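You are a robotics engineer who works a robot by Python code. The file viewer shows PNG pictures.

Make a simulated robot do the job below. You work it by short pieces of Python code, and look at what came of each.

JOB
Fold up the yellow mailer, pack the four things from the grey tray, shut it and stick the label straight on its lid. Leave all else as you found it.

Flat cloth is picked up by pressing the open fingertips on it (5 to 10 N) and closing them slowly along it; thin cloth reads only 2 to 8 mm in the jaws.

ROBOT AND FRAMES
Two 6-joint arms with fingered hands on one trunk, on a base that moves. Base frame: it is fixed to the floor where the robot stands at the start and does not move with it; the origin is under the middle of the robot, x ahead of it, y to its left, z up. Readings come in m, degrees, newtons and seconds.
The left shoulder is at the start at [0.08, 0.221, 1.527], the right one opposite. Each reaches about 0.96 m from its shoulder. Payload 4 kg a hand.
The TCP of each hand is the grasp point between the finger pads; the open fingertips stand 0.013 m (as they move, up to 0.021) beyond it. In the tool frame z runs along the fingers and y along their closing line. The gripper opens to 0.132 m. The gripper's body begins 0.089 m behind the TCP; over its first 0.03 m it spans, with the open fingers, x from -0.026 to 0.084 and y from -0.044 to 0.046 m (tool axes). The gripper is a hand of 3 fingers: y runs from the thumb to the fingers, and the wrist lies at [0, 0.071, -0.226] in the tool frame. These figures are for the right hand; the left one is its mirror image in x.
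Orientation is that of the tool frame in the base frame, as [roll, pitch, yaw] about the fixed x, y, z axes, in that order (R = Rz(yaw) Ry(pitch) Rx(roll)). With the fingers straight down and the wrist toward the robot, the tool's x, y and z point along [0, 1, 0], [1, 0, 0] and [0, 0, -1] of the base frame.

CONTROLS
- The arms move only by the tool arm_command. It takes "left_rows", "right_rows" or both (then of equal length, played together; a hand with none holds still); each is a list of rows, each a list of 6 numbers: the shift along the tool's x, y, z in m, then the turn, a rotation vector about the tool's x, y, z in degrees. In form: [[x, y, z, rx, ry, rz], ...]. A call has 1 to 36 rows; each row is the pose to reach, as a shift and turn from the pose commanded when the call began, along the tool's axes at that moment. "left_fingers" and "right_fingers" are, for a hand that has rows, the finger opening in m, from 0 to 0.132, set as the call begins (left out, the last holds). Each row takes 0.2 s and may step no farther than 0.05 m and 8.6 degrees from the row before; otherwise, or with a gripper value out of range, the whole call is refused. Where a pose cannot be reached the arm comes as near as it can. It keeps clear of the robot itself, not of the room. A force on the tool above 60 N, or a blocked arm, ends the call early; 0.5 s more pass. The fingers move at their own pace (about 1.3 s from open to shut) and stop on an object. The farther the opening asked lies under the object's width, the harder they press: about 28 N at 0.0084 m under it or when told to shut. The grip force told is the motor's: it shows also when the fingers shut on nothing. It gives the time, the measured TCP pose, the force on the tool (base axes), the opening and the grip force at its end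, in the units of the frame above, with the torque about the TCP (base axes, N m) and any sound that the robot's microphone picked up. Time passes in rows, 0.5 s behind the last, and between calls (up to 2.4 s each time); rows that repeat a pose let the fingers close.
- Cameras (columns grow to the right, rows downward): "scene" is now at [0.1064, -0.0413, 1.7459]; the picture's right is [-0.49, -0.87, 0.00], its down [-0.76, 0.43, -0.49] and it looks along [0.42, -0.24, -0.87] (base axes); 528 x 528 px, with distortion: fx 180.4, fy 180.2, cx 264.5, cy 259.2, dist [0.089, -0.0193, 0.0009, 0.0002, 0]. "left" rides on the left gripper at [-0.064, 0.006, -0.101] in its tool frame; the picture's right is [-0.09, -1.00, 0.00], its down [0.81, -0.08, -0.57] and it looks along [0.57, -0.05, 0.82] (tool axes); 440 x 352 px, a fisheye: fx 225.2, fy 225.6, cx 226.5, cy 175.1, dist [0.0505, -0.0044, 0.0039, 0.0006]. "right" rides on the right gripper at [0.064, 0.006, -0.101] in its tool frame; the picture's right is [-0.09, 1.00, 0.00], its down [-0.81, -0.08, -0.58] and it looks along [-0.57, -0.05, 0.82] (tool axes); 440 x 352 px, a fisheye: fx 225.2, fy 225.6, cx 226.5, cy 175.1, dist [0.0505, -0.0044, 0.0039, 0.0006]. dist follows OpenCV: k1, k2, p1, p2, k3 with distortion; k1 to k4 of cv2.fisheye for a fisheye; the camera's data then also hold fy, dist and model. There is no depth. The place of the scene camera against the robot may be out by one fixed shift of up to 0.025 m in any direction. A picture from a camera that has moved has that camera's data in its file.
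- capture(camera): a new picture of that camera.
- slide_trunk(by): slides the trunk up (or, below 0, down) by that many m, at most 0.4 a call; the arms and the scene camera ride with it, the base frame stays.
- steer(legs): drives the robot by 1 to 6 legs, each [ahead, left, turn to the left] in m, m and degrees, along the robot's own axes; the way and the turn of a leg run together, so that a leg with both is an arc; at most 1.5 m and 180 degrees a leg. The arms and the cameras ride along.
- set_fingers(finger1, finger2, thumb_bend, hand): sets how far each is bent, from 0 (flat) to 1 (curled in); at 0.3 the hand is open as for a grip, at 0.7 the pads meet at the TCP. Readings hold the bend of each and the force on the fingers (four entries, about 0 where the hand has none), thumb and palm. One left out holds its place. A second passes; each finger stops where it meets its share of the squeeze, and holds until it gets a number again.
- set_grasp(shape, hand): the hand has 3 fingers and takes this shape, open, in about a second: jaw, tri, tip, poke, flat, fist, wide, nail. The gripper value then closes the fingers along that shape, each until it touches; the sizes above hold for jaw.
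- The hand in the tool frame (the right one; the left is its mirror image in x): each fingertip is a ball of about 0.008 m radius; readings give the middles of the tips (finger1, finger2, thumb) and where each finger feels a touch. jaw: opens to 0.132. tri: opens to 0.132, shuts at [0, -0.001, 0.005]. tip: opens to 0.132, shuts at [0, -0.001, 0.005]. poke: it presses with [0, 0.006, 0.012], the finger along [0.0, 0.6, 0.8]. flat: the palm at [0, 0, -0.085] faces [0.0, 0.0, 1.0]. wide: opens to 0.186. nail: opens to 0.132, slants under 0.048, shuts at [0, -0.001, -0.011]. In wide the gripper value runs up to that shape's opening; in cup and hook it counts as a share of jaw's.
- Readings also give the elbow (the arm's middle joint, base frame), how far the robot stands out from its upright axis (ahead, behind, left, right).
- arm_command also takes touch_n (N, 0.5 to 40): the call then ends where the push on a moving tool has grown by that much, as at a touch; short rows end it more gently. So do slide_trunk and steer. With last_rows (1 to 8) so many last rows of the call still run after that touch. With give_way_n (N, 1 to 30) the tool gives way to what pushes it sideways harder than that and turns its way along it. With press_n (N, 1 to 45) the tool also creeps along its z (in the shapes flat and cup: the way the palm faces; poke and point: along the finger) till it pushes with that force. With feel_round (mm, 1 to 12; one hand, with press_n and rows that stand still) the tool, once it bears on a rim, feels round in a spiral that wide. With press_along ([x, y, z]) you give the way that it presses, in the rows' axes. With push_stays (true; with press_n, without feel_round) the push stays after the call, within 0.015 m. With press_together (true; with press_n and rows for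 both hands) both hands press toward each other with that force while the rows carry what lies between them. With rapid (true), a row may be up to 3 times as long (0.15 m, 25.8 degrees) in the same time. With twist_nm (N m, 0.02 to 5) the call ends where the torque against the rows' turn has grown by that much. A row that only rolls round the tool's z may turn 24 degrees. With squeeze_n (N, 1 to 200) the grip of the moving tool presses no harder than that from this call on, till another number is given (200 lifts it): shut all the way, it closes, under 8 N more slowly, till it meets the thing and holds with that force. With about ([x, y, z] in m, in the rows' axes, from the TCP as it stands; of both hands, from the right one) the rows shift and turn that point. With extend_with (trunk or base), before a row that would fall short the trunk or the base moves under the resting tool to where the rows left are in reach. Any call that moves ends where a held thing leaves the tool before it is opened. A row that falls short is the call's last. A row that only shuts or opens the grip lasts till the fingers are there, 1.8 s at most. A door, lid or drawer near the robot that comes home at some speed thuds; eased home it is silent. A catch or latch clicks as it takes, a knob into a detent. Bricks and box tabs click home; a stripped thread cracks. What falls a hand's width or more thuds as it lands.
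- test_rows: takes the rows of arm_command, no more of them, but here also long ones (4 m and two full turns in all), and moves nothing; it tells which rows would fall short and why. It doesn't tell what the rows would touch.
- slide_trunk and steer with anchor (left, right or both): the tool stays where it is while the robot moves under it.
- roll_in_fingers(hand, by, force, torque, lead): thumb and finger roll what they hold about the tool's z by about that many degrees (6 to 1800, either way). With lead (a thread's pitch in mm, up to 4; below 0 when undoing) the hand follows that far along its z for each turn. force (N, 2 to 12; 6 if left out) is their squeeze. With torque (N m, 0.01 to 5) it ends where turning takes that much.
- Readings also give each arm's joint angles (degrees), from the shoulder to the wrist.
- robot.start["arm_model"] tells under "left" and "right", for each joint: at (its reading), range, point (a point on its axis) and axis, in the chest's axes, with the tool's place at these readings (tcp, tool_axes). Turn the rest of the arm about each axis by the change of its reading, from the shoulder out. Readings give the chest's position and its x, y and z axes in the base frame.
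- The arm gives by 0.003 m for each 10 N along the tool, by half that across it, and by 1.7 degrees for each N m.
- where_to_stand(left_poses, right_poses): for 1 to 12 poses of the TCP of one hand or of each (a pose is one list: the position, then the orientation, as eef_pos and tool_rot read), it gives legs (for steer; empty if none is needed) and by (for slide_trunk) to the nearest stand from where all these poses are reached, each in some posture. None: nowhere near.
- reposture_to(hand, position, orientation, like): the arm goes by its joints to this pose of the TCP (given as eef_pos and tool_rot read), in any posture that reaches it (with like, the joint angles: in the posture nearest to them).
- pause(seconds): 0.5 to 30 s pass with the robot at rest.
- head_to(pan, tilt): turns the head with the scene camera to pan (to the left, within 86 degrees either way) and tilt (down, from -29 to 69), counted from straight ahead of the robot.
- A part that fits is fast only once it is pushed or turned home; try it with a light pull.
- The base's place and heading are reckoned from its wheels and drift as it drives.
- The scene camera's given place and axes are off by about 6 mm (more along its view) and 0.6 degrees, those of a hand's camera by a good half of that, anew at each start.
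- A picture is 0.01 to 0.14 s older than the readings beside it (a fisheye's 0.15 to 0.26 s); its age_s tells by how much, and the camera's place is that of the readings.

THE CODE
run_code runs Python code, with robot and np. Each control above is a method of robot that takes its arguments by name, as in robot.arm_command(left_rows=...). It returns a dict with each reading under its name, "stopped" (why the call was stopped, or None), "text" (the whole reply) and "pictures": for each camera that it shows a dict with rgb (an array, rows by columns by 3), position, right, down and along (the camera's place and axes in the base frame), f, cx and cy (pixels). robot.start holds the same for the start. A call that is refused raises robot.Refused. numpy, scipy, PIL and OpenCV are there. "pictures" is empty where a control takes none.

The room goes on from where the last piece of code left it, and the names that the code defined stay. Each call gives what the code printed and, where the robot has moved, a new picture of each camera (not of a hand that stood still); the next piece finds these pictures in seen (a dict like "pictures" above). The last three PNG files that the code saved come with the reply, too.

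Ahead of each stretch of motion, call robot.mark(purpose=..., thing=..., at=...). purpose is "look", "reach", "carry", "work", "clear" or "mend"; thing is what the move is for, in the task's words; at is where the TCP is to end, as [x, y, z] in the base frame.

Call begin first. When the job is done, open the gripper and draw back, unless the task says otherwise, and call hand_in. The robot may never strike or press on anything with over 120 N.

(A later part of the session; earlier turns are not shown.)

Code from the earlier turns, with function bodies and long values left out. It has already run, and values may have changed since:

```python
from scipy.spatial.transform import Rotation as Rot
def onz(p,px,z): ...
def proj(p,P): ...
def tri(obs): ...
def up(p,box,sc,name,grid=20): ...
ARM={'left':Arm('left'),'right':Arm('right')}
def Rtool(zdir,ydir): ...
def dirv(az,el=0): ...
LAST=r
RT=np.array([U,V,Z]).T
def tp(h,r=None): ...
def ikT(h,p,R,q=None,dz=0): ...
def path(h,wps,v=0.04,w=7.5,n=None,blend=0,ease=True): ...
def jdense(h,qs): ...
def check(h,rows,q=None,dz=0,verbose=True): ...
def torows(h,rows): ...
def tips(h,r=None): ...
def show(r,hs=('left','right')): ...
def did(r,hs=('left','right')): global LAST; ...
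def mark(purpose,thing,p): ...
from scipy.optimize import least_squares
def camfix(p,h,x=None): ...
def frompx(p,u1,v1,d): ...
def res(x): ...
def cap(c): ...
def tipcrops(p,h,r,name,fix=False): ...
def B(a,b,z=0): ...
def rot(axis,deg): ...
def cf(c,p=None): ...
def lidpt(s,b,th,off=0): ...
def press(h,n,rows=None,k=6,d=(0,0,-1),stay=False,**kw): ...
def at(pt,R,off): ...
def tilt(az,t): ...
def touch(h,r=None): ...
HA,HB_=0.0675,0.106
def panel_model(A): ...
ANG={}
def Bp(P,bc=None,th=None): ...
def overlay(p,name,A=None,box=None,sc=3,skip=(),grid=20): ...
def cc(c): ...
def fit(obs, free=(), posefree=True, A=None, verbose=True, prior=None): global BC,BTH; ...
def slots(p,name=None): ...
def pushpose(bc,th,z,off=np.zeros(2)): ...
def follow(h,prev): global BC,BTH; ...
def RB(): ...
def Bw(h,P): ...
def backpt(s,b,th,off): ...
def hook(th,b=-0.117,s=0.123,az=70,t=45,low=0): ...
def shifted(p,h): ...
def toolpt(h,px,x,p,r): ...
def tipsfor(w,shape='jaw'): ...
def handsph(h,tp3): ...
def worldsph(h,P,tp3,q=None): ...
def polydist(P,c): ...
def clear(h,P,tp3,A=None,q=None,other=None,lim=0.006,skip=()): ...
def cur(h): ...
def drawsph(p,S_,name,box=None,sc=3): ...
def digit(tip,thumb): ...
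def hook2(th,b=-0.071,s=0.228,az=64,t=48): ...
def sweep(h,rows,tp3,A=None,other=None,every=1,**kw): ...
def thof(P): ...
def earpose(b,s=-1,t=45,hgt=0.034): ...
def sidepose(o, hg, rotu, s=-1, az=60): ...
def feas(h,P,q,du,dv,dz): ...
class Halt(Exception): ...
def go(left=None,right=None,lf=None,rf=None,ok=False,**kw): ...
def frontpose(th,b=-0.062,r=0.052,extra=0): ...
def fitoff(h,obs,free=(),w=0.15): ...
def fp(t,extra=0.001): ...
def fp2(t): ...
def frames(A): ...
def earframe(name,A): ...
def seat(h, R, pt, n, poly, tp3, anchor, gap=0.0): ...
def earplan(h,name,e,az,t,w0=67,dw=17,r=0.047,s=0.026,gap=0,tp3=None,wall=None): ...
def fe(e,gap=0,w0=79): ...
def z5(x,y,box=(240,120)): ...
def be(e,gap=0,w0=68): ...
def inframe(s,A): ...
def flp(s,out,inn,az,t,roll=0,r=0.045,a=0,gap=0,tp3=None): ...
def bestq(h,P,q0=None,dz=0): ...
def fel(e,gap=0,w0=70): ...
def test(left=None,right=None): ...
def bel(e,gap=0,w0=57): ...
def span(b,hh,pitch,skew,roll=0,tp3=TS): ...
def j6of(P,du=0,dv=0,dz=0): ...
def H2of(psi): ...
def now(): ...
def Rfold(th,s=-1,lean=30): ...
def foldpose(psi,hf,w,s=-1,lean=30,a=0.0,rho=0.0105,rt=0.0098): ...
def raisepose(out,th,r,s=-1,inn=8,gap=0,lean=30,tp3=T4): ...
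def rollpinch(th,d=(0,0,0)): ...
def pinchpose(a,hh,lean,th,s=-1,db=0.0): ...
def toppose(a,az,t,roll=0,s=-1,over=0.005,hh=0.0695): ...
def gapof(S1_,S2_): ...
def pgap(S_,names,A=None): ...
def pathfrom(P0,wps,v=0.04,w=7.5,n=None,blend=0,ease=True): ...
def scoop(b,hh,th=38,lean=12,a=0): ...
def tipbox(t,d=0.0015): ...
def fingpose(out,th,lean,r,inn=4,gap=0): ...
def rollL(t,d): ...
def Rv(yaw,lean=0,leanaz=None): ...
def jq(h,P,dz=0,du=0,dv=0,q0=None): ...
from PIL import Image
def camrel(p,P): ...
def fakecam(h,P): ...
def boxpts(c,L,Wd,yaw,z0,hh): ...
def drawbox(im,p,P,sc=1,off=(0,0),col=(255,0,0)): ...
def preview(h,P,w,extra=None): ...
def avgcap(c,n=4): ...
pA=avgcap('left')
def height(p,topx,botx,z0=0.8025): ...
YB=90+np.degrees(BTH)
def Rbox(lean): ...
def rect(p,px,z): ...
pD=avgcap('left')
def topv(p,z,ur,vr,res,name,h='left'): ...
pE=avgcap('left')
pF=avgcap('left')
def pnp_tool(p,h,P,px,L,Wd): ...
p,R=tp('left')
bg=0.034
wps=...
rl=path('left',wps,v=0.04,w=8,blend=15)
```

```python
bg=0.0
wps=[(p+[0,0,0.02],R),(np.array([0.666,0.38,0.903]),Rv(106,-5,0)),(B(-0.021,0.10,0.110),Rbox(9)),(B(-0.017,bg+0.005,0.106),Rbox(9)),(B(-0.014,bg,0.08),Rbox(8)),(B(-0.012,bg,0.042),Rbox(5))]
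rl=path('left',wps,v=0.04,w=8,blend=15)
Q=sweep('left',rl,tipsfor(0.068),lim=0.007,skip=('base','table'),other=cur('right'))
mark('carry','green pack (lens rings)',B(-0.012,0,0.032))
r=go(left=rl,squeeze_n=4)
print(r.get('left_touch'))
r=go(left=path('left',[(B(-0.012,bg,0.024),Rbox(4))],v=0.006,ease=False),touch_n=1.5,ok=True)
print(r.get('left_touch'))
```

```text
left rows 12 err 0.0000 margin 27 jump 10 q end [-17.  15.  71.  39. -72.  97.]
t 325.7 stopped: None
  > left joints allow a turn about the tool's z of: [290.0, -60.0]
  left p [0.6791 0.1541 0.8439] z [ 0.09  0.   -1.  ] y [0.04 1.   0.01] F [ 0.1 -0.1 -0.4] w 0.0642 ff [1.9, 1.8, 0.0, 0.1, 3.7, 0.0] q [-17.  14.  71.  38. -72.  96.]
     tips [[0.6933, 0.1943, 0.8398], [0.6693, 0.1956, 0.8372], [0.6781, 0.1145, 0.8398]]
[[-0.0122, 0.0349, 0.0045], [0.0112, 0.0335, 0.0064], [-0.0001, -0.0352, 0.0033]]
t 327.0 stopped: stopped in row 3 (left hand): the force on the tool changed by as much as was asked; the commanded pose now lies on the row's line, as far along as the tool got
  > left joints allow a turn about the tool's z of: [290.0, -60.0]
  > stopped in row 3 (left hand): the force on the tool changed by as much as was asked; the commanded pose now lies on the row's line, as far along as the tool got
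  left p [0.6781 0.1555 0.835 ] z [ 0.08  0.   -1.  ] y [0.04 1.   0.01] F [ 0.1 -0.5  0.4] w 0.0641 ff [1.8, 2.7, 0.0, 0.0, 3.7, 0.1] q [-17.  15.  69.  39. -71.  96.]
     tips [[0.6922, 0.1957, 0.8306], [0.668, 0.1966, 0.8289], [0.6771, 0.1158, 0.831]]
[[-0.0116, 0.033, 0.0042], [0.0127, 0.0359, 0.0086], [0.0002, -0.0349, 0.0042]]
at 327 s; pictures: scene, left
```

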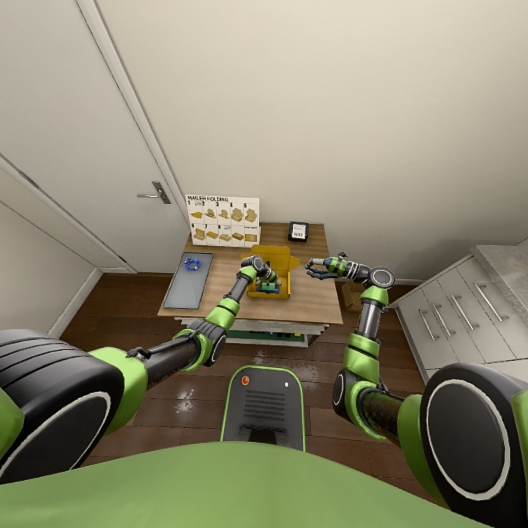

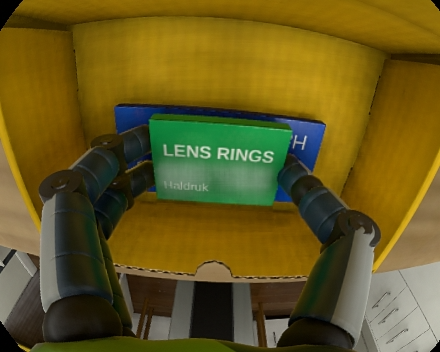

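```python
for dz in (0,-0.02,-0.04,-0.06,-0.1):
    print(dz,[jq('left',(np.array([0.809,0.598,0.815]),Rv(y)),dz) for y in (160,170,180)], jq('left',(B(-0.008,0,0.04),Rbox(6)),dz), jq('left',(B(-0.02,0.05,0.11),Rbox(8)),dz))
up(pE,(330,110,440,240),8,'g1.png',grid=10); up(pD,(330,60,440,210),7,'g2.png',grid=10)
```

```text
0 [None, None, None] [-16.  15.  70.  39. -71.  95.] [-11.   9.  90.  38. -84.  98.]
-0.02 [array([ 27.,  47.,  14.,  45., -40., 105.]), array([ 26.,  40.,  27.,  35., -39., 123.]), array([ 25.,  38.,  32.,  26., -35., 140.])] [-16.  14.  74.  38. -74.  98.] [-11.   9.  93.  38. -86. 100.]
-0.04 [array([ 27.,  39.,  33.,  38., -48., 115.]), array([ 26.,  37.,  38.,  31., -44., 129.]), array([ 25.,  35.,  41.,  23., -41., 144.])] [-16.  14.  78.  38. -77. 100.] [-11.   9.  96.  38. -89. 102.]
-0.06 [array([ 27.,  37.,  41.,  35., -53., 120.]), array([ 26.,  34.,  45.,  29., -49., 132.]), array([ 25.,  33.,  48.,  21., -45., 147.])] [-16.  14.  82.  37. -79. 102.] [-11.  10.  98.  38. -91. 104.]
-0.1 [array([ 27.,  34.,  53.,  32., -60., 125.]), array([ 26.,  32.,  56.,  26., -56., 137.]), array([ 25.,  31.,  58.,  19., -53., 150.])] [-16.  14.  88.  37. -85. 106.] [-11.  12. 103.  38. -97. 108.]
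at 327 s; pictures: g1.png, g2.png
```

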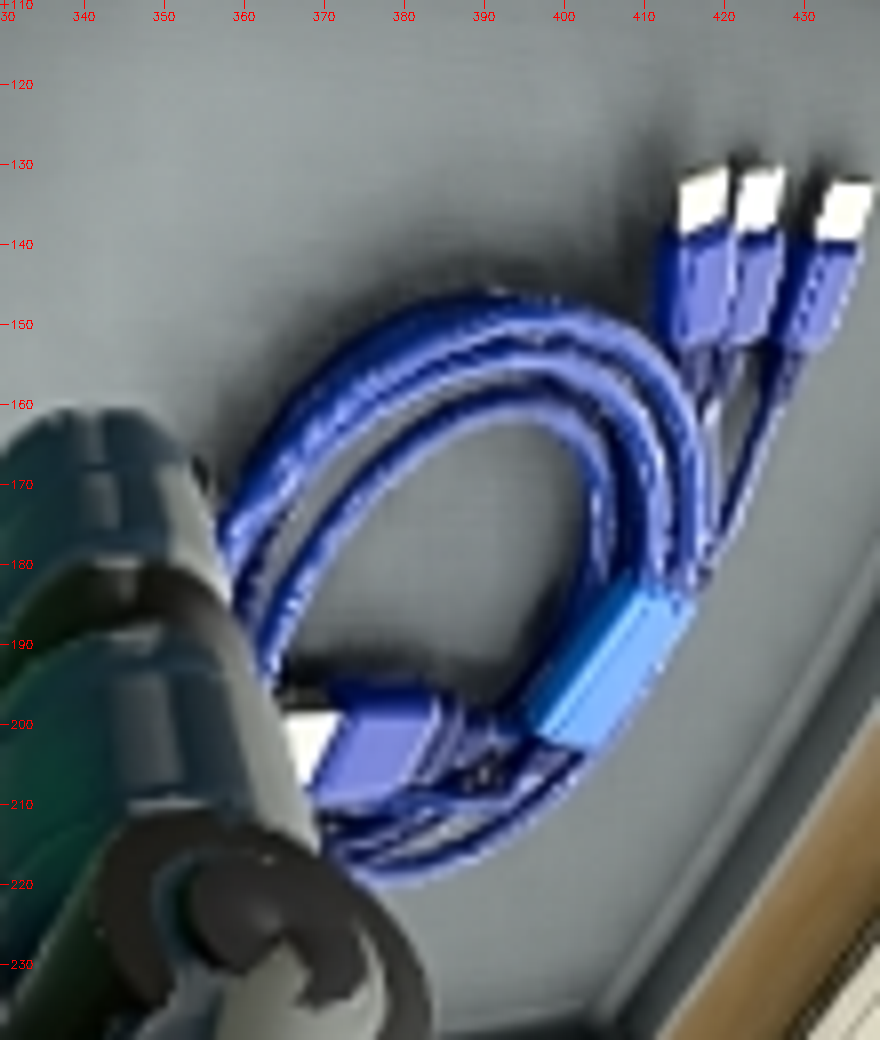

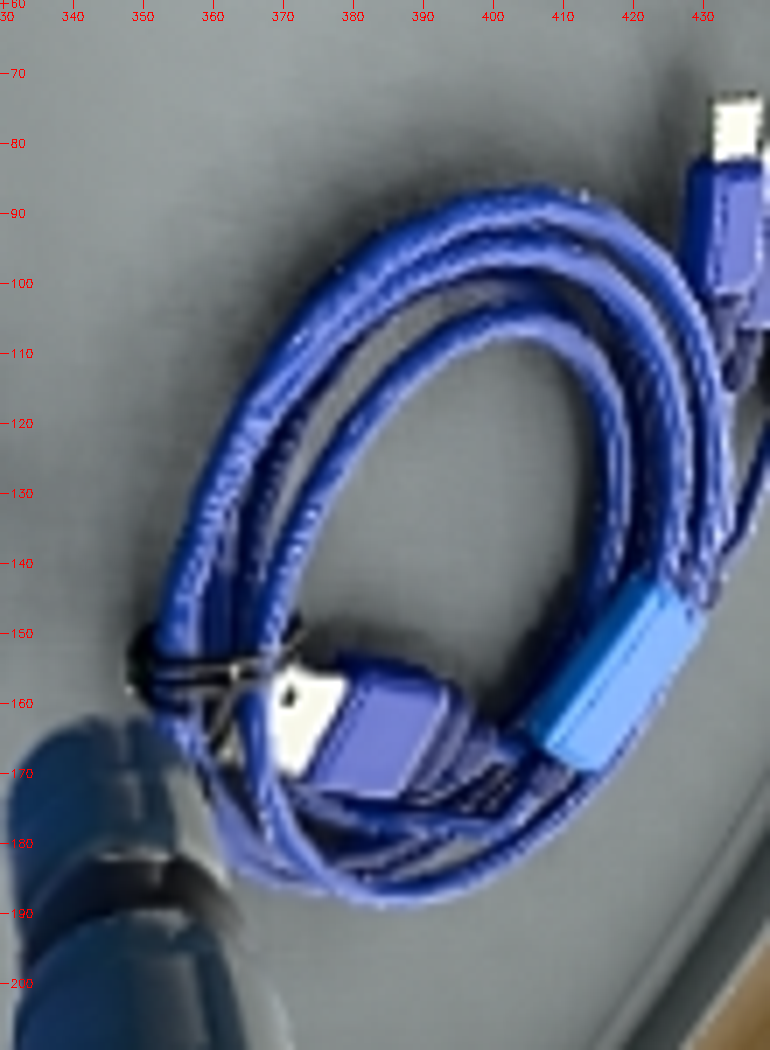

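```python
p,R=tp('left')
PHc=(np.array([0.808,0.597,0.915]),Rv(170))
wps=[(B(-0.017,0,0.075),Rbox(6)),(B(-0.022,0.02,0.108),Rbox(8)),(np.array([0.675,0.38,0.922]),Rv(118,-4,0)),(np.array([0.745,0.53,0.922]),Rv(150)),PHc]
rl=[(p+[0,0,0.001],R)]+path('left',wps,v=0.045,w=8,blend=15)
Q=sweep('left',rl,tipsfor(0.105),lim=0.008,skip=('base','table'),other=cur('right')); test(left=rl)
mark('reach','coiled cable',[0.808,0.597,0.82])
r=go(left=rl,lf=0.105)
did(robot.slide_trunk(by=-0.06))
```

```text
left rows 15 err 0.0000 margin 32 jump 11 q end [ 26.  32.  56.  26. -56. 137.]
every row is in reach
left fingertips at the last pose, as now bent (base frame): [[0.933, 0.321, 0.907], [0.922, 0.3, 0.907], [0.998, 0.271, 0.908]]
t 330.8 stopped: None
  > left joints allow a turn about the tool's z of: [50.0, -20.0]
  left p [0.8064 0.5994 0.9107] z [-0.   -0.01 -1.  ] y [-0.98  0.17  0.  ] F [ 0.8 -0.2 -0.4] w 0.1074 ff [0.0, 0.0, 0.0, 0.1, 0.1, 0.0] q [ 26.  32.  56.  26. -56. 137.]
     tips [[0.7491, 0.6209, 0.9055], [0.7456, 0.5979, 0.9053], [0.8674, 0.5885, 0.9057]]
t 332.1 stopped: None
  left p [0.8075 0.5978 0.8515] z [-0.   -0.01 -1.  ] y [-0.98  0.18  0.  ] F [ 0.7  0.2 -0.2] w 0.1074 ff [0.0, 0.0, 0.1, 0.1, 0.0, 0.0] q [ 26.  32.  56.  26. -56. 137.]
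     tips [[0.7502, 0.6194, 0.8463], [0.7467, 0.5964, 0.8461], [0.8684, 0.5868, 0.8465]]
  right p [ 0.6514 -0.0134  1.0032] z [ 0.33  0.66 -0.67] y [-0.3  -0.6  -0.74] F [-0.2  1.   0.3] w 0.0045 ff [0.0, 0.0, 0.0, 0.0, 0.0, 0.0] q [ 20.  -0. 105.  87. -86. 104.]
     tips [[0.6605, -0.0215, 0.9924], [0.64, -0.0102, 0.992], [0.6564, -0.0034, 1.0085]]
at 332 s; pictures: scene, right, left
```

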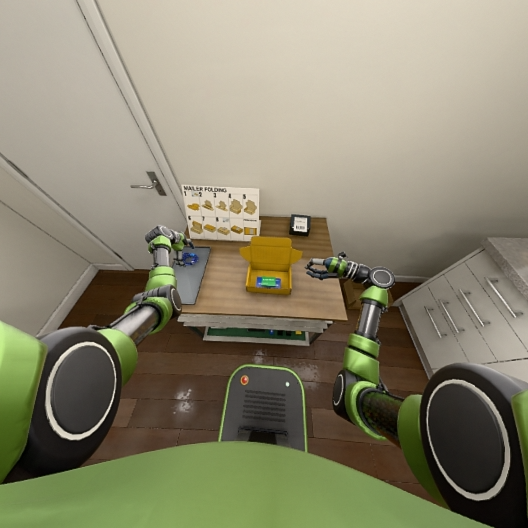

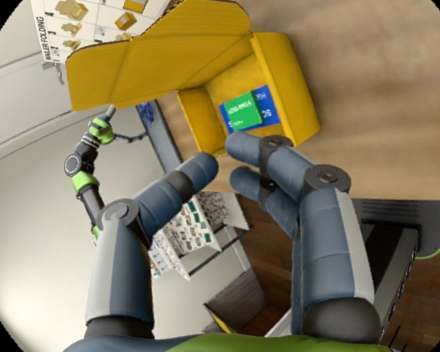

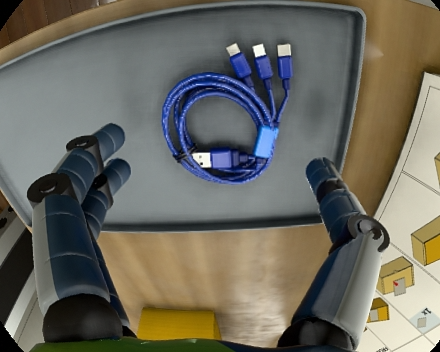

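```python
pG=avgcap('left')
up(pG,(130,40,320,210),6,'g1.png',grid=10)
topv(pG,0.815,(0.73,0.89),(0.52,0.69),0.00018,'g2.png')
Image.fromarray(cc('scene')['rgb']).crop((150,230,320,320)).resize((1190,630),Image.LANCZOS).save('e1.png')
```

```text
at 332 s; pictures: g1.png, g2.png, e1.png
```

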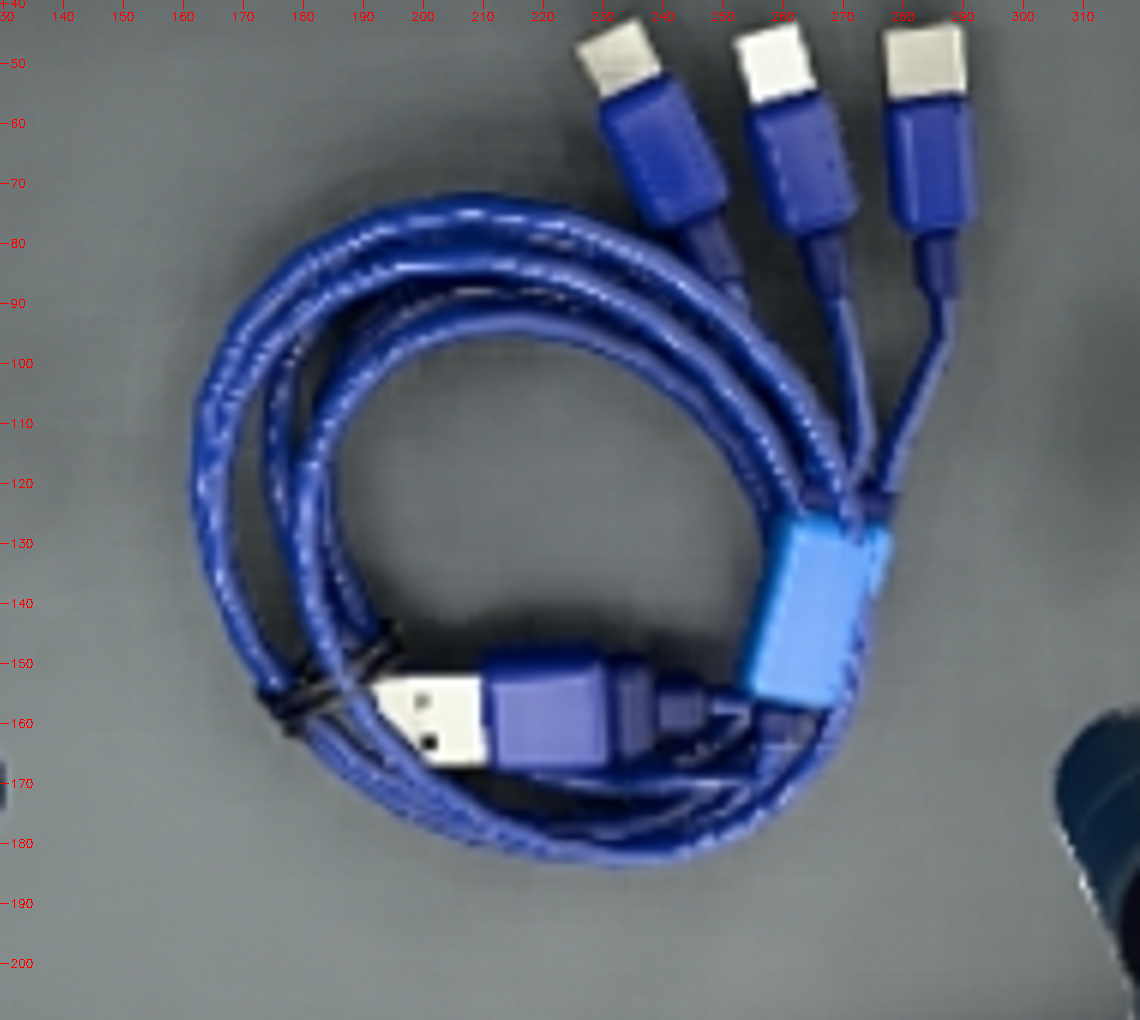

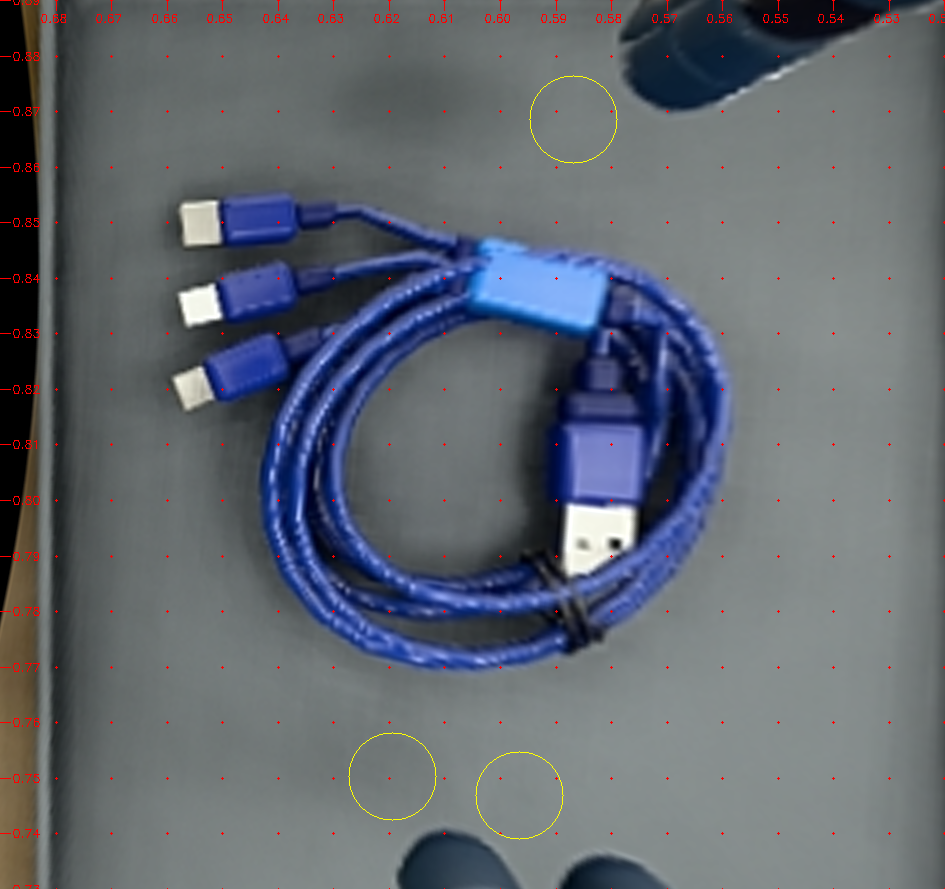

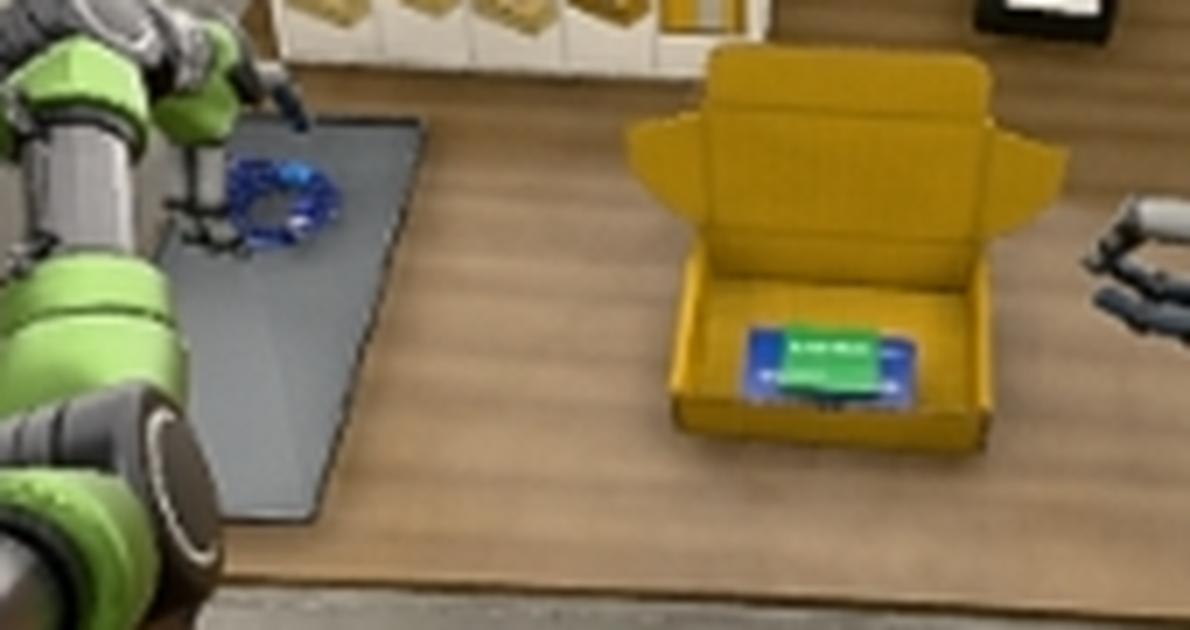

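```python
for nm,obs in [('block NR top',[(pG,(254.8,155.3)),(pD,(406.3,165.5)),(pE,(397,201.5))]),('block FR top',[(pG,(268,157.5)),(pD,(414,169.5)),(pE,(403,203.5))]),('usb body corner',[(pG,(211.5,167.3)),(pD,(374,172))]),('usb hole',[(pG,(199.8,156.3)),(pD,(371,159))]),('plug1 tip',[(pG,(230.5,45)),(pE,(417.5,131)),(pA,(66,22))])]:
    X,e=tri(obs); print(nm,(RT.T@X).round(4),np.round(e,4))
```

```text
block NR top [0.8308 0.5831 0.8148] [0.0003 0.001  0.0008]
block FR top [0.84   0.5813 0.8164] [0.0004 0.001  0.0012]
usb body corner [0.7992 0.5745 0.8142] [0.0002 0.0002]
usb hole [0.7917 0.5843 0.8129] [0.0002 0.0002]
plug1 tip [0.8188 0.6578 0.8142] [0.0003 0.0004 0.0004]
at 332 s; pictures: none, as the robot has not moved
```

```python
Rg=Rv(118)@rot([1,0,0],-0.2); cg=np.array([0.8075,0.6005])
rl=path('left',[(np.r_[cg,0.838],Rg)],v=0.03,w=8)
check('left',rl); test(left=rl)
go(left=rl)
topv(cc('left'),0.815,(0.73,0.89),(0.51,0.69),0.00018,'g2.png')
```

```text
left rows 8 err 0.0025 margin 18 jump 11 q end [ 29.  48.  25.  41. -76.  80.]
every row is in reach
left fingertips at the last pose, as now bent (base frame): [[0.965, 0.354, 0.832], [0.941, 0.351, 0.832], [0.97, 0.232, 0.832]]
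t 334.6 stopped: None
  > left joints allow a turn about the tool's z of: [0.0, -70.0]
  left p [0.8062 0.6014 0.8368] z [ 0.01  0.   -1.  ] y [-0.47  0.88  0.  ] F [ 0.8 -0.5  0.3] w 0.1074 ff [0.0, 0.0, 0.0, 0.0, 0.0, 0.0] q [ 29.  52.  15.  42. -72.  76.]
     tips [[0.7875, 0.6597, 0.8317], [0.7674, 0.6482, 0.8311], [0.8355, 0.5468, 0.8319]]
at 335 s; pictures: scene, left, g2.png
```

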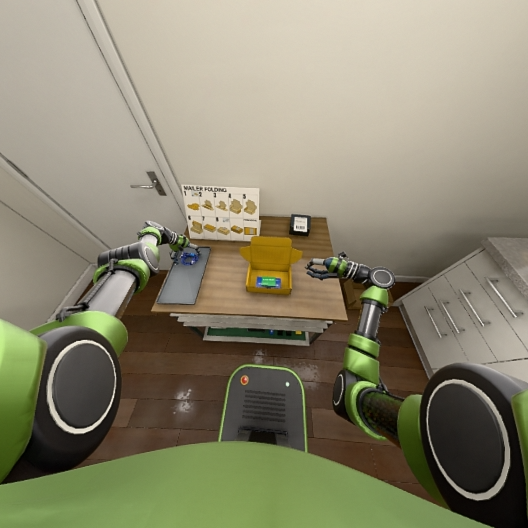

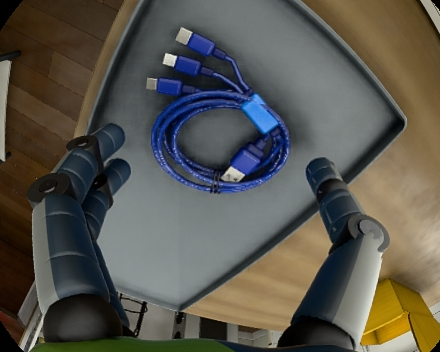

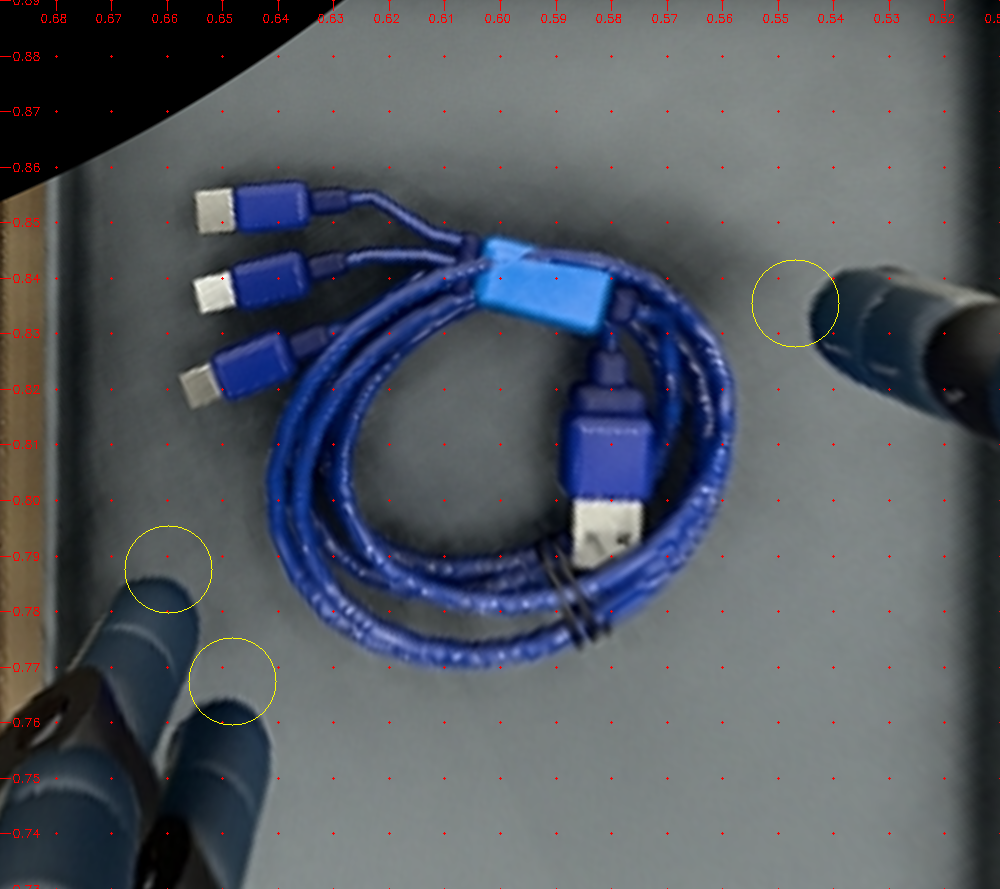

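```python
print(jq('left',(np.r_[cg,0.812],Rg),-0.04),jq('left',(np.r_[cg,0.812],Rg),-0.05))
did(robot.slide_trunk(by=-0.04,anchor='left'),['left'])
rl=path('left',[(np.r_[cg+[0.0005,-0.0005],0.811],Rg)],v=0.008,ease=False); check('left',rl)
r=go(left=rl,lf=0.102,touch_n=2.0,ok=True)
print(r.get('left_touch'))
```

```text
[ 29.  48.  27.  41. -78.  81.] [ 29.  46.  32.  40. -80.  83.]
t 335.0 stopped: None
  > left hand out of reach, approached as far as the arm can: row 1
  left p [0.8059 0.6015 0.8368] z [ 0.    0.01 -1.  ] y [-0.47  0.88  0.  ] F [0.7 0.5 0. ] w 0.1074 ff [0.0, 0.0, 0.1, 0.0, 0.0, 0.0] q [ 29.  52.  15.  42. -72.  76.]
     tips [[0.7873, 0.6598, 0.8318], [0.7671, 0.6483, 0.8312], [0.8352, 0.547, 0.8318]]
left rows 4 err 0.0194 margin 15 jump 3 q end [ 29.  48.  22.  41. -74.  78.]
t 336.1 stopped: None
  > left hand out of reach, approached as far as the arm can: row 1 (row 1: the arm is stretched; short by 0.005 m and 0.0 degrees)
  > left joints allow a turn about the tool's z of: [0.0, -70.0]
  left p [0.805  0.6021 0.8359] z [ 0.    0.01 -1.  ] y [-0.47  0.88  0.  ] F [-0.6 -0.2 -0.2] w 0.1029 ff [0.0, 0.1, 0.0, 0.0, 0.1, 0.0] q [ 29.  53.  14.  43. -71.  75.]
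     tips [[0.7876, 0.6601, 0.8308], [0.7665, 0.6486, 0.8307], [0.8328, 0.5489, 0.8321]]
None
at 336 s; pictures: scene, left
```

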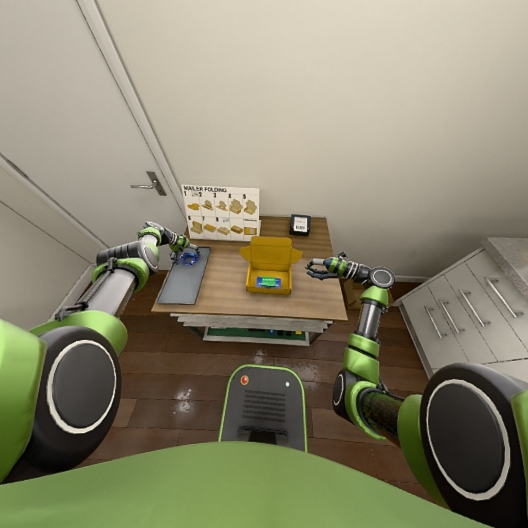

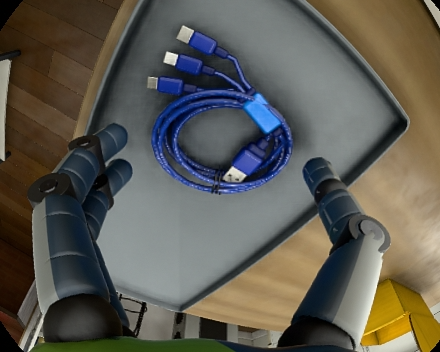

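```python
print(LAST['chest position'])
r=did(robot.slide_trunk(by=-0.02,touch_n=3),['left'])
print(r.get('left_touch'),r['chest position'])
```

```text
[0.1793, 0.1038, 1.4288]
t 338.0 stopped: None
  left p [0.8054 0.6011 0.8171] z [ 0.    0.01 -1.  ] y [-0.48  0.88  0.  ] F [-0.  -0.5  1.3] w 0.1029 ff [0.5, 1.7, 0.0, 0.0, 0.1, 0.0] q [ 29.  53.  13.  43. -71.  75.]
     tips [[0.7879, 0.659, 0.812], [0.7668, 0.6475, 0.8119], [0.8333, 0.5479, 0.8133]]
[[-0.0074, 0.0637, 0.0138], [0.0135, 0.0628, 0.0147], None] [0.1781, 0.1037, 1.4098]
at 338 s; pictures: scene, right, left
```

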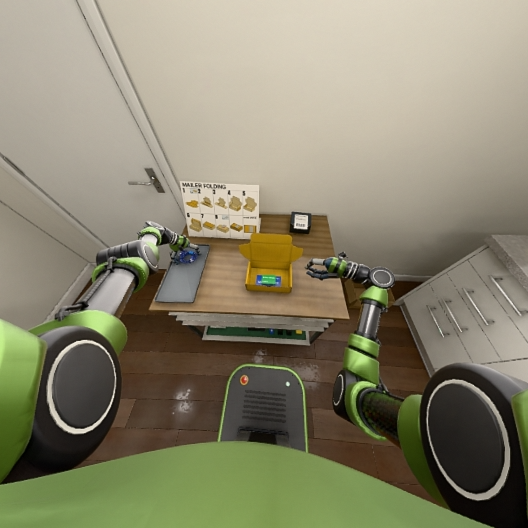

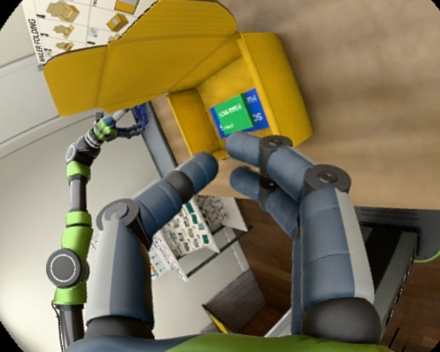

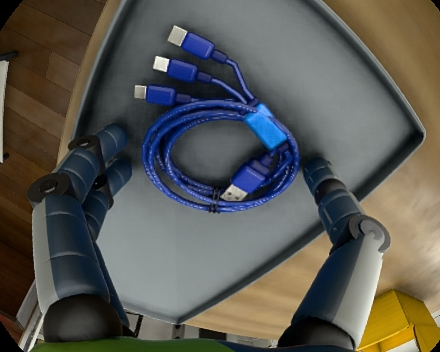

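```python
p,R=tp('left')
r=go(left=[(p,R)]*4,lf=0.06,squeeze_n=5,ok=True)
print(r.get('left_touch'),r['left_fingertips'],r['left_finger_force'])
p,R=tp('left')
mark('carry','coiled cable',B(-0.008,0,0.04))
r=go(left=[(p+[0,0,z],R) for z in (0.005,0.02)],ok=True)
print(r.get('left_touch'),r['left_fingertips'],r['left_finger_force'])
```

```text
t 339.3 stopped: None
  > left joints allow a turn about the tool's z of: [0.0, -70.0]
  left p [0.8052 0.6012 0.8171] z [ 0.    0.01 -1.  ] y [-0.47  0.88  0.01] F [0.1 0.1 2.7] w 0.0795 ff [2.7, 2.5, 0.0, 0.1, 4.8, 0.0] q [ 29.  54.  13.  42. -71.  74.]
     tips [[0.7927, 0.6504, 0.8122], [0.7723, 0.6379, 0.8124], [0.8279, 0.5579, 0.8131]]
[[-0.0078, 0.0453, 0.0061], [0.012, 0.0461, 0.0099], [0.0033, -0.0448, 0.0058]] [[-0.012, 0.0493, 0.0052], [0.0119, 0.0478, 0.0049], [0.0002, -0.0489, 0.0037]] 5.5
t 341.3 stopped: None
  > left joints allow a turn about the tool's z of: [10.0, -70.0]
  left p [0.8033 0.5994 0.838 ] z [ 0.    0.01 -1.  ] y [-0.47  0.88  0.  ] F [-0.5  0.5 -0.3] w 0.0753 ff [2.5, 1.6, 0.0, 0.0, 4.3, 0.1] q [ 29.  44.  35.  40. -81.  83.]
     tips [[0.7912, 0.6481, 0.8331], [0.7719, 0.6332, 0.8328], [0.8253, 0.5581, 0.8337]]
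[[-0.0085, 0.0433, 0.0046], [0.0092, 0.0391, 0.0054], [0.0023, -0.0403, 0.0034]] [[-0.012, 0.0487, 0.0051], [0.012, 0.0446, 0.0053], [-0.0002, -0.0468, 0.0041]] 5.0
at 341 s; pictures: scene, left
```

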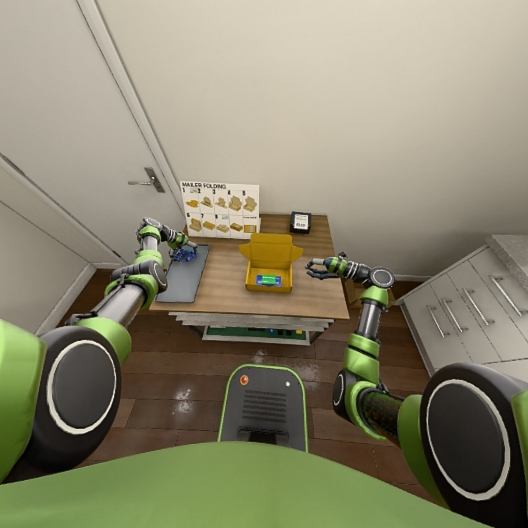

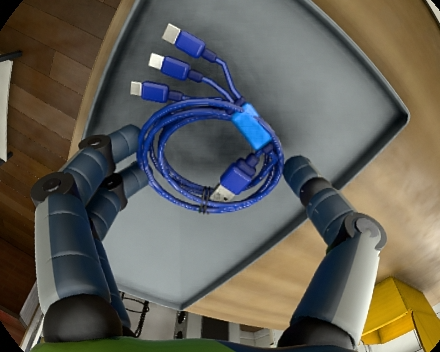

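```python
p,R=tp('left'); pH=seen['left'] if False else cc('left')
ext=(onz(pH,[(168,24),(163,37),(131,87),(205,214),(284,170)],p[2]-0.003)@RT-p)@R; print(ext.round(3))
wps=[(np.array([0.785,0.57,0.868]),Rv(114,-2,0)),(np.array([0.685,0.38,0.912]),Rv(97,-8,0)),(B(-0.022,0.10,0.114),Rbox(10)),(B(-0.014,0.005,0.110),Rbox(10)),(B(-0.010,0,0.085),Rbox(8)),(B(-0.008,0,0.054),Rbox(7))]
rl=path('left',wps,v=0.045,w=8,blend=15)
Q=sweep('left',rl,tipsfor(0.078),lim=0.008,skip=('base','table'),other=cur('right'))
worst=1
for P in rl:
    c=P[0]+np.vstack([ext,ext+[0,0,0.011]])@P[1].T
    for k,Pn in panel_model(ANG).items():
        if not k.startswith('slot'): worst=min(worst,polydist(Bp(Pn),c).min())
print('coil clearance',worst); test(left=rl)
```

```text
[[-0.069  0.027  0.003]
 [-0.063  0.029  0.003]
 [-0.039  0.045  0.003]
 [ 0.04   0.004  0.003]
 [ 0.001 -0.039  0.003]]
left rows 13 err 0.0000 margin 13 jump 16 q end [-17.  13.  88.  36. -83. 105.]
coil clearance 0.008624671765929496
every row is in reach
left fingertips at the last pose, as now bent (base frame): [[0.728, -0.046, 0.852], [0.705, -0.04, 0.849], [0.682, -0.13, 0.851]]
at 341 s; pictures: scene
```

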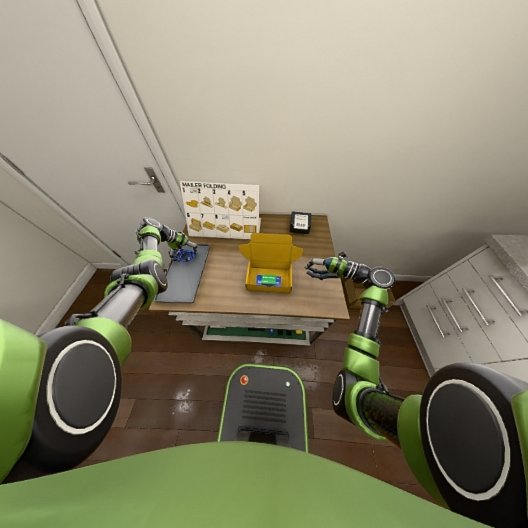

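```python
Rb=lambda ln: rot([0,1,0],-ln)@Rv(YB+12)
print(Rb(8)[:,2])
wps=[(np.array([0.785,0.57,0.868]),Rv(115,-2,0)),(np.array([0.685,0.38,0.912]),Rv(104,-8,0)),(B(-0.020,0.10,0.114),Rb(10)),(B(-0.012,0.005,0.110),Rb(10)),(B(-0.008,0,0.085),Rb(8)),(B(-0.006,0,0.054),Rb(7))]
rl=path('left',wps,v=0.045,w=8,blend=15)
Q=sweep('left',rl,tipsfor(0.078),lim=0.008,skip=('base','table'),other=cur('right'))
r=go(left=rl,squeeze_n=3.8)
print(r.get('left_touch'))
r=go(left=path('left',[(B(-0.006,0,0.034),Rb(5))],v=0.006,ease=False),touch_n=1.5,ok=True)
print(r.get('left_touch'))
```

```text
[ 0.1392  0.     -0.9903]
left rows 13 err 0.0000 margin 17 jump 17 q end [-18.  11.  90.  33. -76. 116.]
t 344.6 stopped: None
  > left joints allow a turn about the tool's z of: [70.0, -40.0]
  left p [0.6892 0.1551 0.8542] z [ 0.12  0.   -0.99] y [-0.17  0.98 -0.02] F [0.5 0.2 0.2] w 0.0748 ff [2.2, 1.2, 0.1, 0.1, 3.2, 0.0] q [-18.  12.  89.  33. -75. 116.]
     tips [[0.693, 0.2052, 0.8498], [0.6703, 0.1969, 0.8467], [0.698, 0.1102, 0.8511]]
[[-0.0071, 0.0428, 0.0048], [0.01, 0.0382, 0.0052], [0.0028, -0.0398, 0.0039]]
t 346.2 stopped: stopped in row 4 (left hand): the force on the tool changed by as much as was asked; the commanded pose now lies on the row's line, as far along as the tool got
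  > left joints allow a turn about the tool's z of: [70.0, -40.0]
  > stopped in row 4 (left hand): the force on the tool changed by as much as was asked; the commanded pose now lies on the row's line, as far along as the tool got
  left p [0.6848 0.1532 0.8411] z [ 0.09  0.   -1.  ] y [-0.17  0.99 -0.01] F [ 0.2 -0.  -0.1] w 0.0743 ff [2.5, 1.3, 0.1, 0.1, 3.5, 0.0] q [-17.  12.  87.  34. -75. 115.]
     tips [[0.6889, 0.2033, 0.8365], [0.6661, 0.1952, 0.8342], [0.6932, 0.1083, 0.8377]]
[[-0.0074, 0.0421, 0.0048], [0.0088, 0.0378, 0.0045], [0.0015, -0.0405, 0.003]]
at 346 s; pictures: scene, left
```

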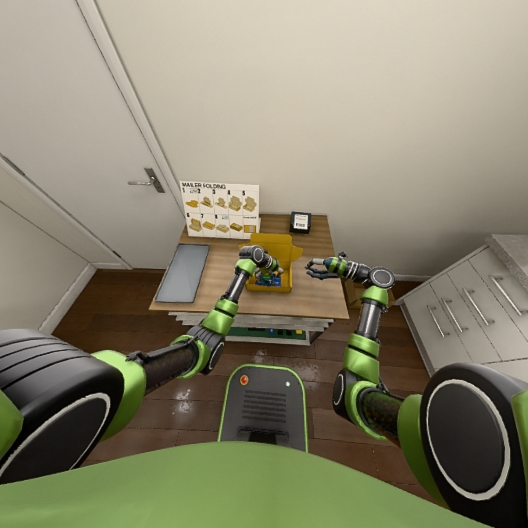

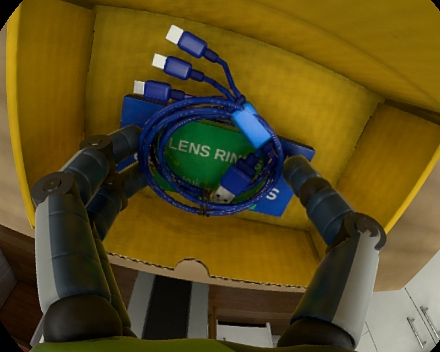

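```python
print(ANG, HA, HB_)
def jall(h,P,dz=0):
    S_=ikT(h,P[0],P[1],'all',dz); S_=[s[0] if isinstance(s,tuple) else s for s in S_]
    S_=[q for q in S_ if abs(q[0])<90]
    return [(q.round().tolist(),round(ARM[h].margin(q))) for q in S_]
for h,s in (('left',1),('right',-1)):
    A=dict(ANG)
    if h=='right': A['wingR']=75
    for ysign in (-1,1):
        for az in (70,80,90):
            for el in (20,30,40,50):
                z=dirv(-s*az,-el); R=RB()@Rtool(z,[ysign,0,0])
                P=(B(0.002,s*0.088,0.04)-R@[0,0,0.002],R)
                q=jq(h,P)
                print(h,ysign,az,el,q,clear(h,P,tipsfor(0.152),A,lim=0.004,skip=('front','back')) if q is not None else '')
```

```text
{'back': 84.9, 'lid': 0, 'wingR': 0, 'flap': 0, 'front': 89, 'fearR': 90, 'bearR': 90, 'outR': 90, 'inR': 180, 'fearL': 90, 'bearL': 90, 'outL': 90, 'inL': 180} 0.0675 0.106
left -1 70 20 [ 11.  -1.  77.  90. -40. 153.] {'f1m-fearL': -1, 'f2m-fearL': 0, 'f1m-outL': -1, 'f1p-outL': 3, 'f2m-outL': 0, 'f1m-inL': 4, 'cam-table': -4}
left -1 70 30 [  9.  -2.  84.  74. -38. 161.] {'thm-wingL': 1, 'f1m-fearL': -1, 'f2m-fearL': 0, 'f1m-outL': -2, 'f1p-outL': 1, 'f2m-outL': 0, 'f1m-inL': 3}
left -1 70 40 [  6.  -3.  90.  56. -38. 170.] {'thm-wingL': -6, 'tht-wingL': 4, 'thm-bearL': 0, 'tht-bearL': 2, 'f1m-fearL': 1, 'f2m-fearL': 0, 'f1m-outL': -1, 'thm-outL': 2, 'f1p-outL': 3, 'f2m-outL': 0, 'f1m-inL': 2}
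left -1 70 50 None 
left -1 80 20 [ 13.   4.  71.  85. -50. 157.] {'thm-bearL': 2, 'f1m-fearL': -2, 'f2m-fearL': 1, 'f1m-outL': -2, 'f2m-outL': 0, 'f1m-inL': 2, 'cam-table': -4}
left -1 80 30 [ 10.   3.  80.  71. -48. 164.] {'thm-wingL': 1, 'thm-bearL': 1, 'f1m-fearL': -2, 'f2m-fearL': 1, 'f1m-outL': -4, 'thm-outL': 3, 'f2m-outL': 0, 'f1m-inL': 1}
left -1 80 40 [  7.   2.  86.  56. -47. 171.] {'thm-wingL': -5, 'thm-bearL': -1, 'f1m-fearL': 0, 'f2m-fearL': 1, 'f1m-outL': -2, 'thm-outL': 1, 'f2m-outL': 0, 'f1m-inL': 1}
left -1 80 50 None 
left -1 90 20 [ 13.  11.  64.  81. -60. 158.] {'thm-bearL': 0, 'f1m-fearL': -2, 'f2m-fearL': 1, 'f1m-outL': -2, 'thm-outL': 3, 'f2m-outL': 1, 'f1m-inL': 3, 'cam-table': -4}
left -1 90 30 [ 11.   8.  74.  68. -57. 165.] {'thm-wingL': 2, 'thm-bearL': -1, 'f1m-fearL': -2, 'f2m-fearL': 1, 'f1m-outL': -4, 'thm-outL': 2, 'f2m-outL': 1, 'f1m-inL': 1}
left -1 90 40 [  8.   6.  82.  55. -56. 171.] {'thm-lid': 4, 'thp-wingL': 0, 'thm-wingL': -5, 'thm-bearL': -2, 'f1m-fearL': 0, 'f2m-fearL': 1, 'f1m-outL': -2, 'thm-outL': 1, 'f2m-outL': 1, 'f1m-inL': 1}
left -1 90 50 None 
left 1 70 20 [  13.   23.   48.   57. -114.  -25.] {'f2m-wingL': -3, 'f2t-wingL': 1, 'f2t-bearL': 3, 'thm-fearL': 1, 'thm-outL': 1, 'f2m-outL': 4}
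left 1 70 30 [  10.   20.   59.   51. -115.  -16.] {'f2m-lid': 4, 'f2t-lid': 3, 'f2m-wingL': -9, 'f2t-wingL': 0, 'f2m-bearL': 2, 'f2t-bearL': 2, 'thm-fearL': 0, 'thm-outL': 0, 'f2m-outL': 2}
left 1 70 40 None 
left 1 70 50 None 
left 1 80 20 None 
left 1 80 30 None 
left 1 80 40 None 
left 1 80 50 None 
left 1 90 20 None 
left 1 90 30 [   8.   44.   15.   38. -115.  -34.] {'f2m-lid': 0, 'f2m-wingL': -10, 'f2p-wingL': 2, 'f1m-bearL': 2, 'f2m-bearL': -2, 'thm-fearL': -1, 'thm-outL': -2, 'f2m-outL': 0, 'thm-inL': 4}
left 1 90 40 None 
left 1 90 50 None 
right -1 70 20 [  5.  -3.  79.  91. -33. 153.] {'f1m-fearR': 0, 'f2m-fearR': -1, 'f1m-outR': 0, 'f2m-outR': -1, 'f2p-outR': 3, 'f2m-inR': 4, 'cam-table': -4}
right -1 70 30 [  3.  -4.  86.  72. -32. 164.] {'f1m-fearR': 0, 'f2m-fearR': -1, 'f1m-outR': 0, 'f2m-outR': -2, 'f2p-outR': 1, 'f2m-inR': 3}
right -1 70 40 None 
right -1 70 50 None 
right -1 80 20 [  8.   2.  74.  85. -45. 158.] {'thm-bearR': 2, 'f1m-fearR': 1, 'f2m-fearR': -2, 'f1m-outR': 0, 'f2m-outR': -2, 'f2m-inR': 2, 'cam-table': -4}
right -1 80 30 [  5.   1.  81.  69. -43. 167.] {'thm-bearR': 1, 'f1m-fearR': 1, 'f2m-fearR': -2, 'f1m-outR': 0, 'thm-outR': 3, 'f2m-outR': -4, 'f2m-inR': 1}
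right -1 80 40 None 
right -1 80 50 None 
right -1 90 20 [  9.   9.  67.  81. -55. 160.] {'thm-bearR': 0, 'f1m-fearR': 1, 'f2m-fearR': -2, 'f1m-outR': 1, 'thm-outR': 3, 'f2m-outR': -2, 'f2m-inR': 3, 'cam-table': -4}
right -1 90 30 [  7.   6.  76.  67. -52. 168.] {'thm-bearR': -1, 'f1m-fearR': 1, 'f2m-fearR': -2, 'f1m-outR': 1, 'thm-outR': 2, 'f2m-outR': -4, 'f2m-inR': 1}
right -1 90 40 None 
right -1 90 50 None 
right 1 70 20 [   9.   20.   52.   60. -111.  -21.] {'f1t-bearR': 3, 'thm-fearR': 1, 'f1m-outR': 4, 'thm-outR': 1}
right 1 70 30 [   6.   18.   62.   53. -112.  -13.] {'f1m-lid': 4, 'f1t-lid': 3, 'f1m-bearR': 2, 'f1t-bearR': 2, 'thm-fearR': 0, 'f1m-outR': 2, 'thm-outR': 0}
right 1 70 40 [   3.   18.   68.   46. -114.   -5.] {'f1m-lid': -1, 'f1t-lid': 1, 'f1m-wingR': 0, 'f1t-wingR': 1, 'f1m-bearR': 2, 'f1t-bearR': 3, 'thm-fearR': -1, 'f1m-outR': 2, 'thp-outR': 3, 'thm-outR': -1}
right 1 70 50 None 
right 1 80 20 [   8.   31.   33.   54. -115.  -30.] {'f1m-lid': 3, 'f1m-wingR': 4, 'f1m-bearR': -1, 'f1t-bearR': 3, 'thm-fearR': -1, 'f1m-outR': 2, 'thm-outR': -1}
right 1 80 30 None 
right 1 80 40 None 
right 1 80 50 None 
right 1 90 20 None 
right 1 90 30 None 
right 1 90 40 None 
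right 1 90 50 None
at 346 s; pictures: none, as the robot has not moved
```

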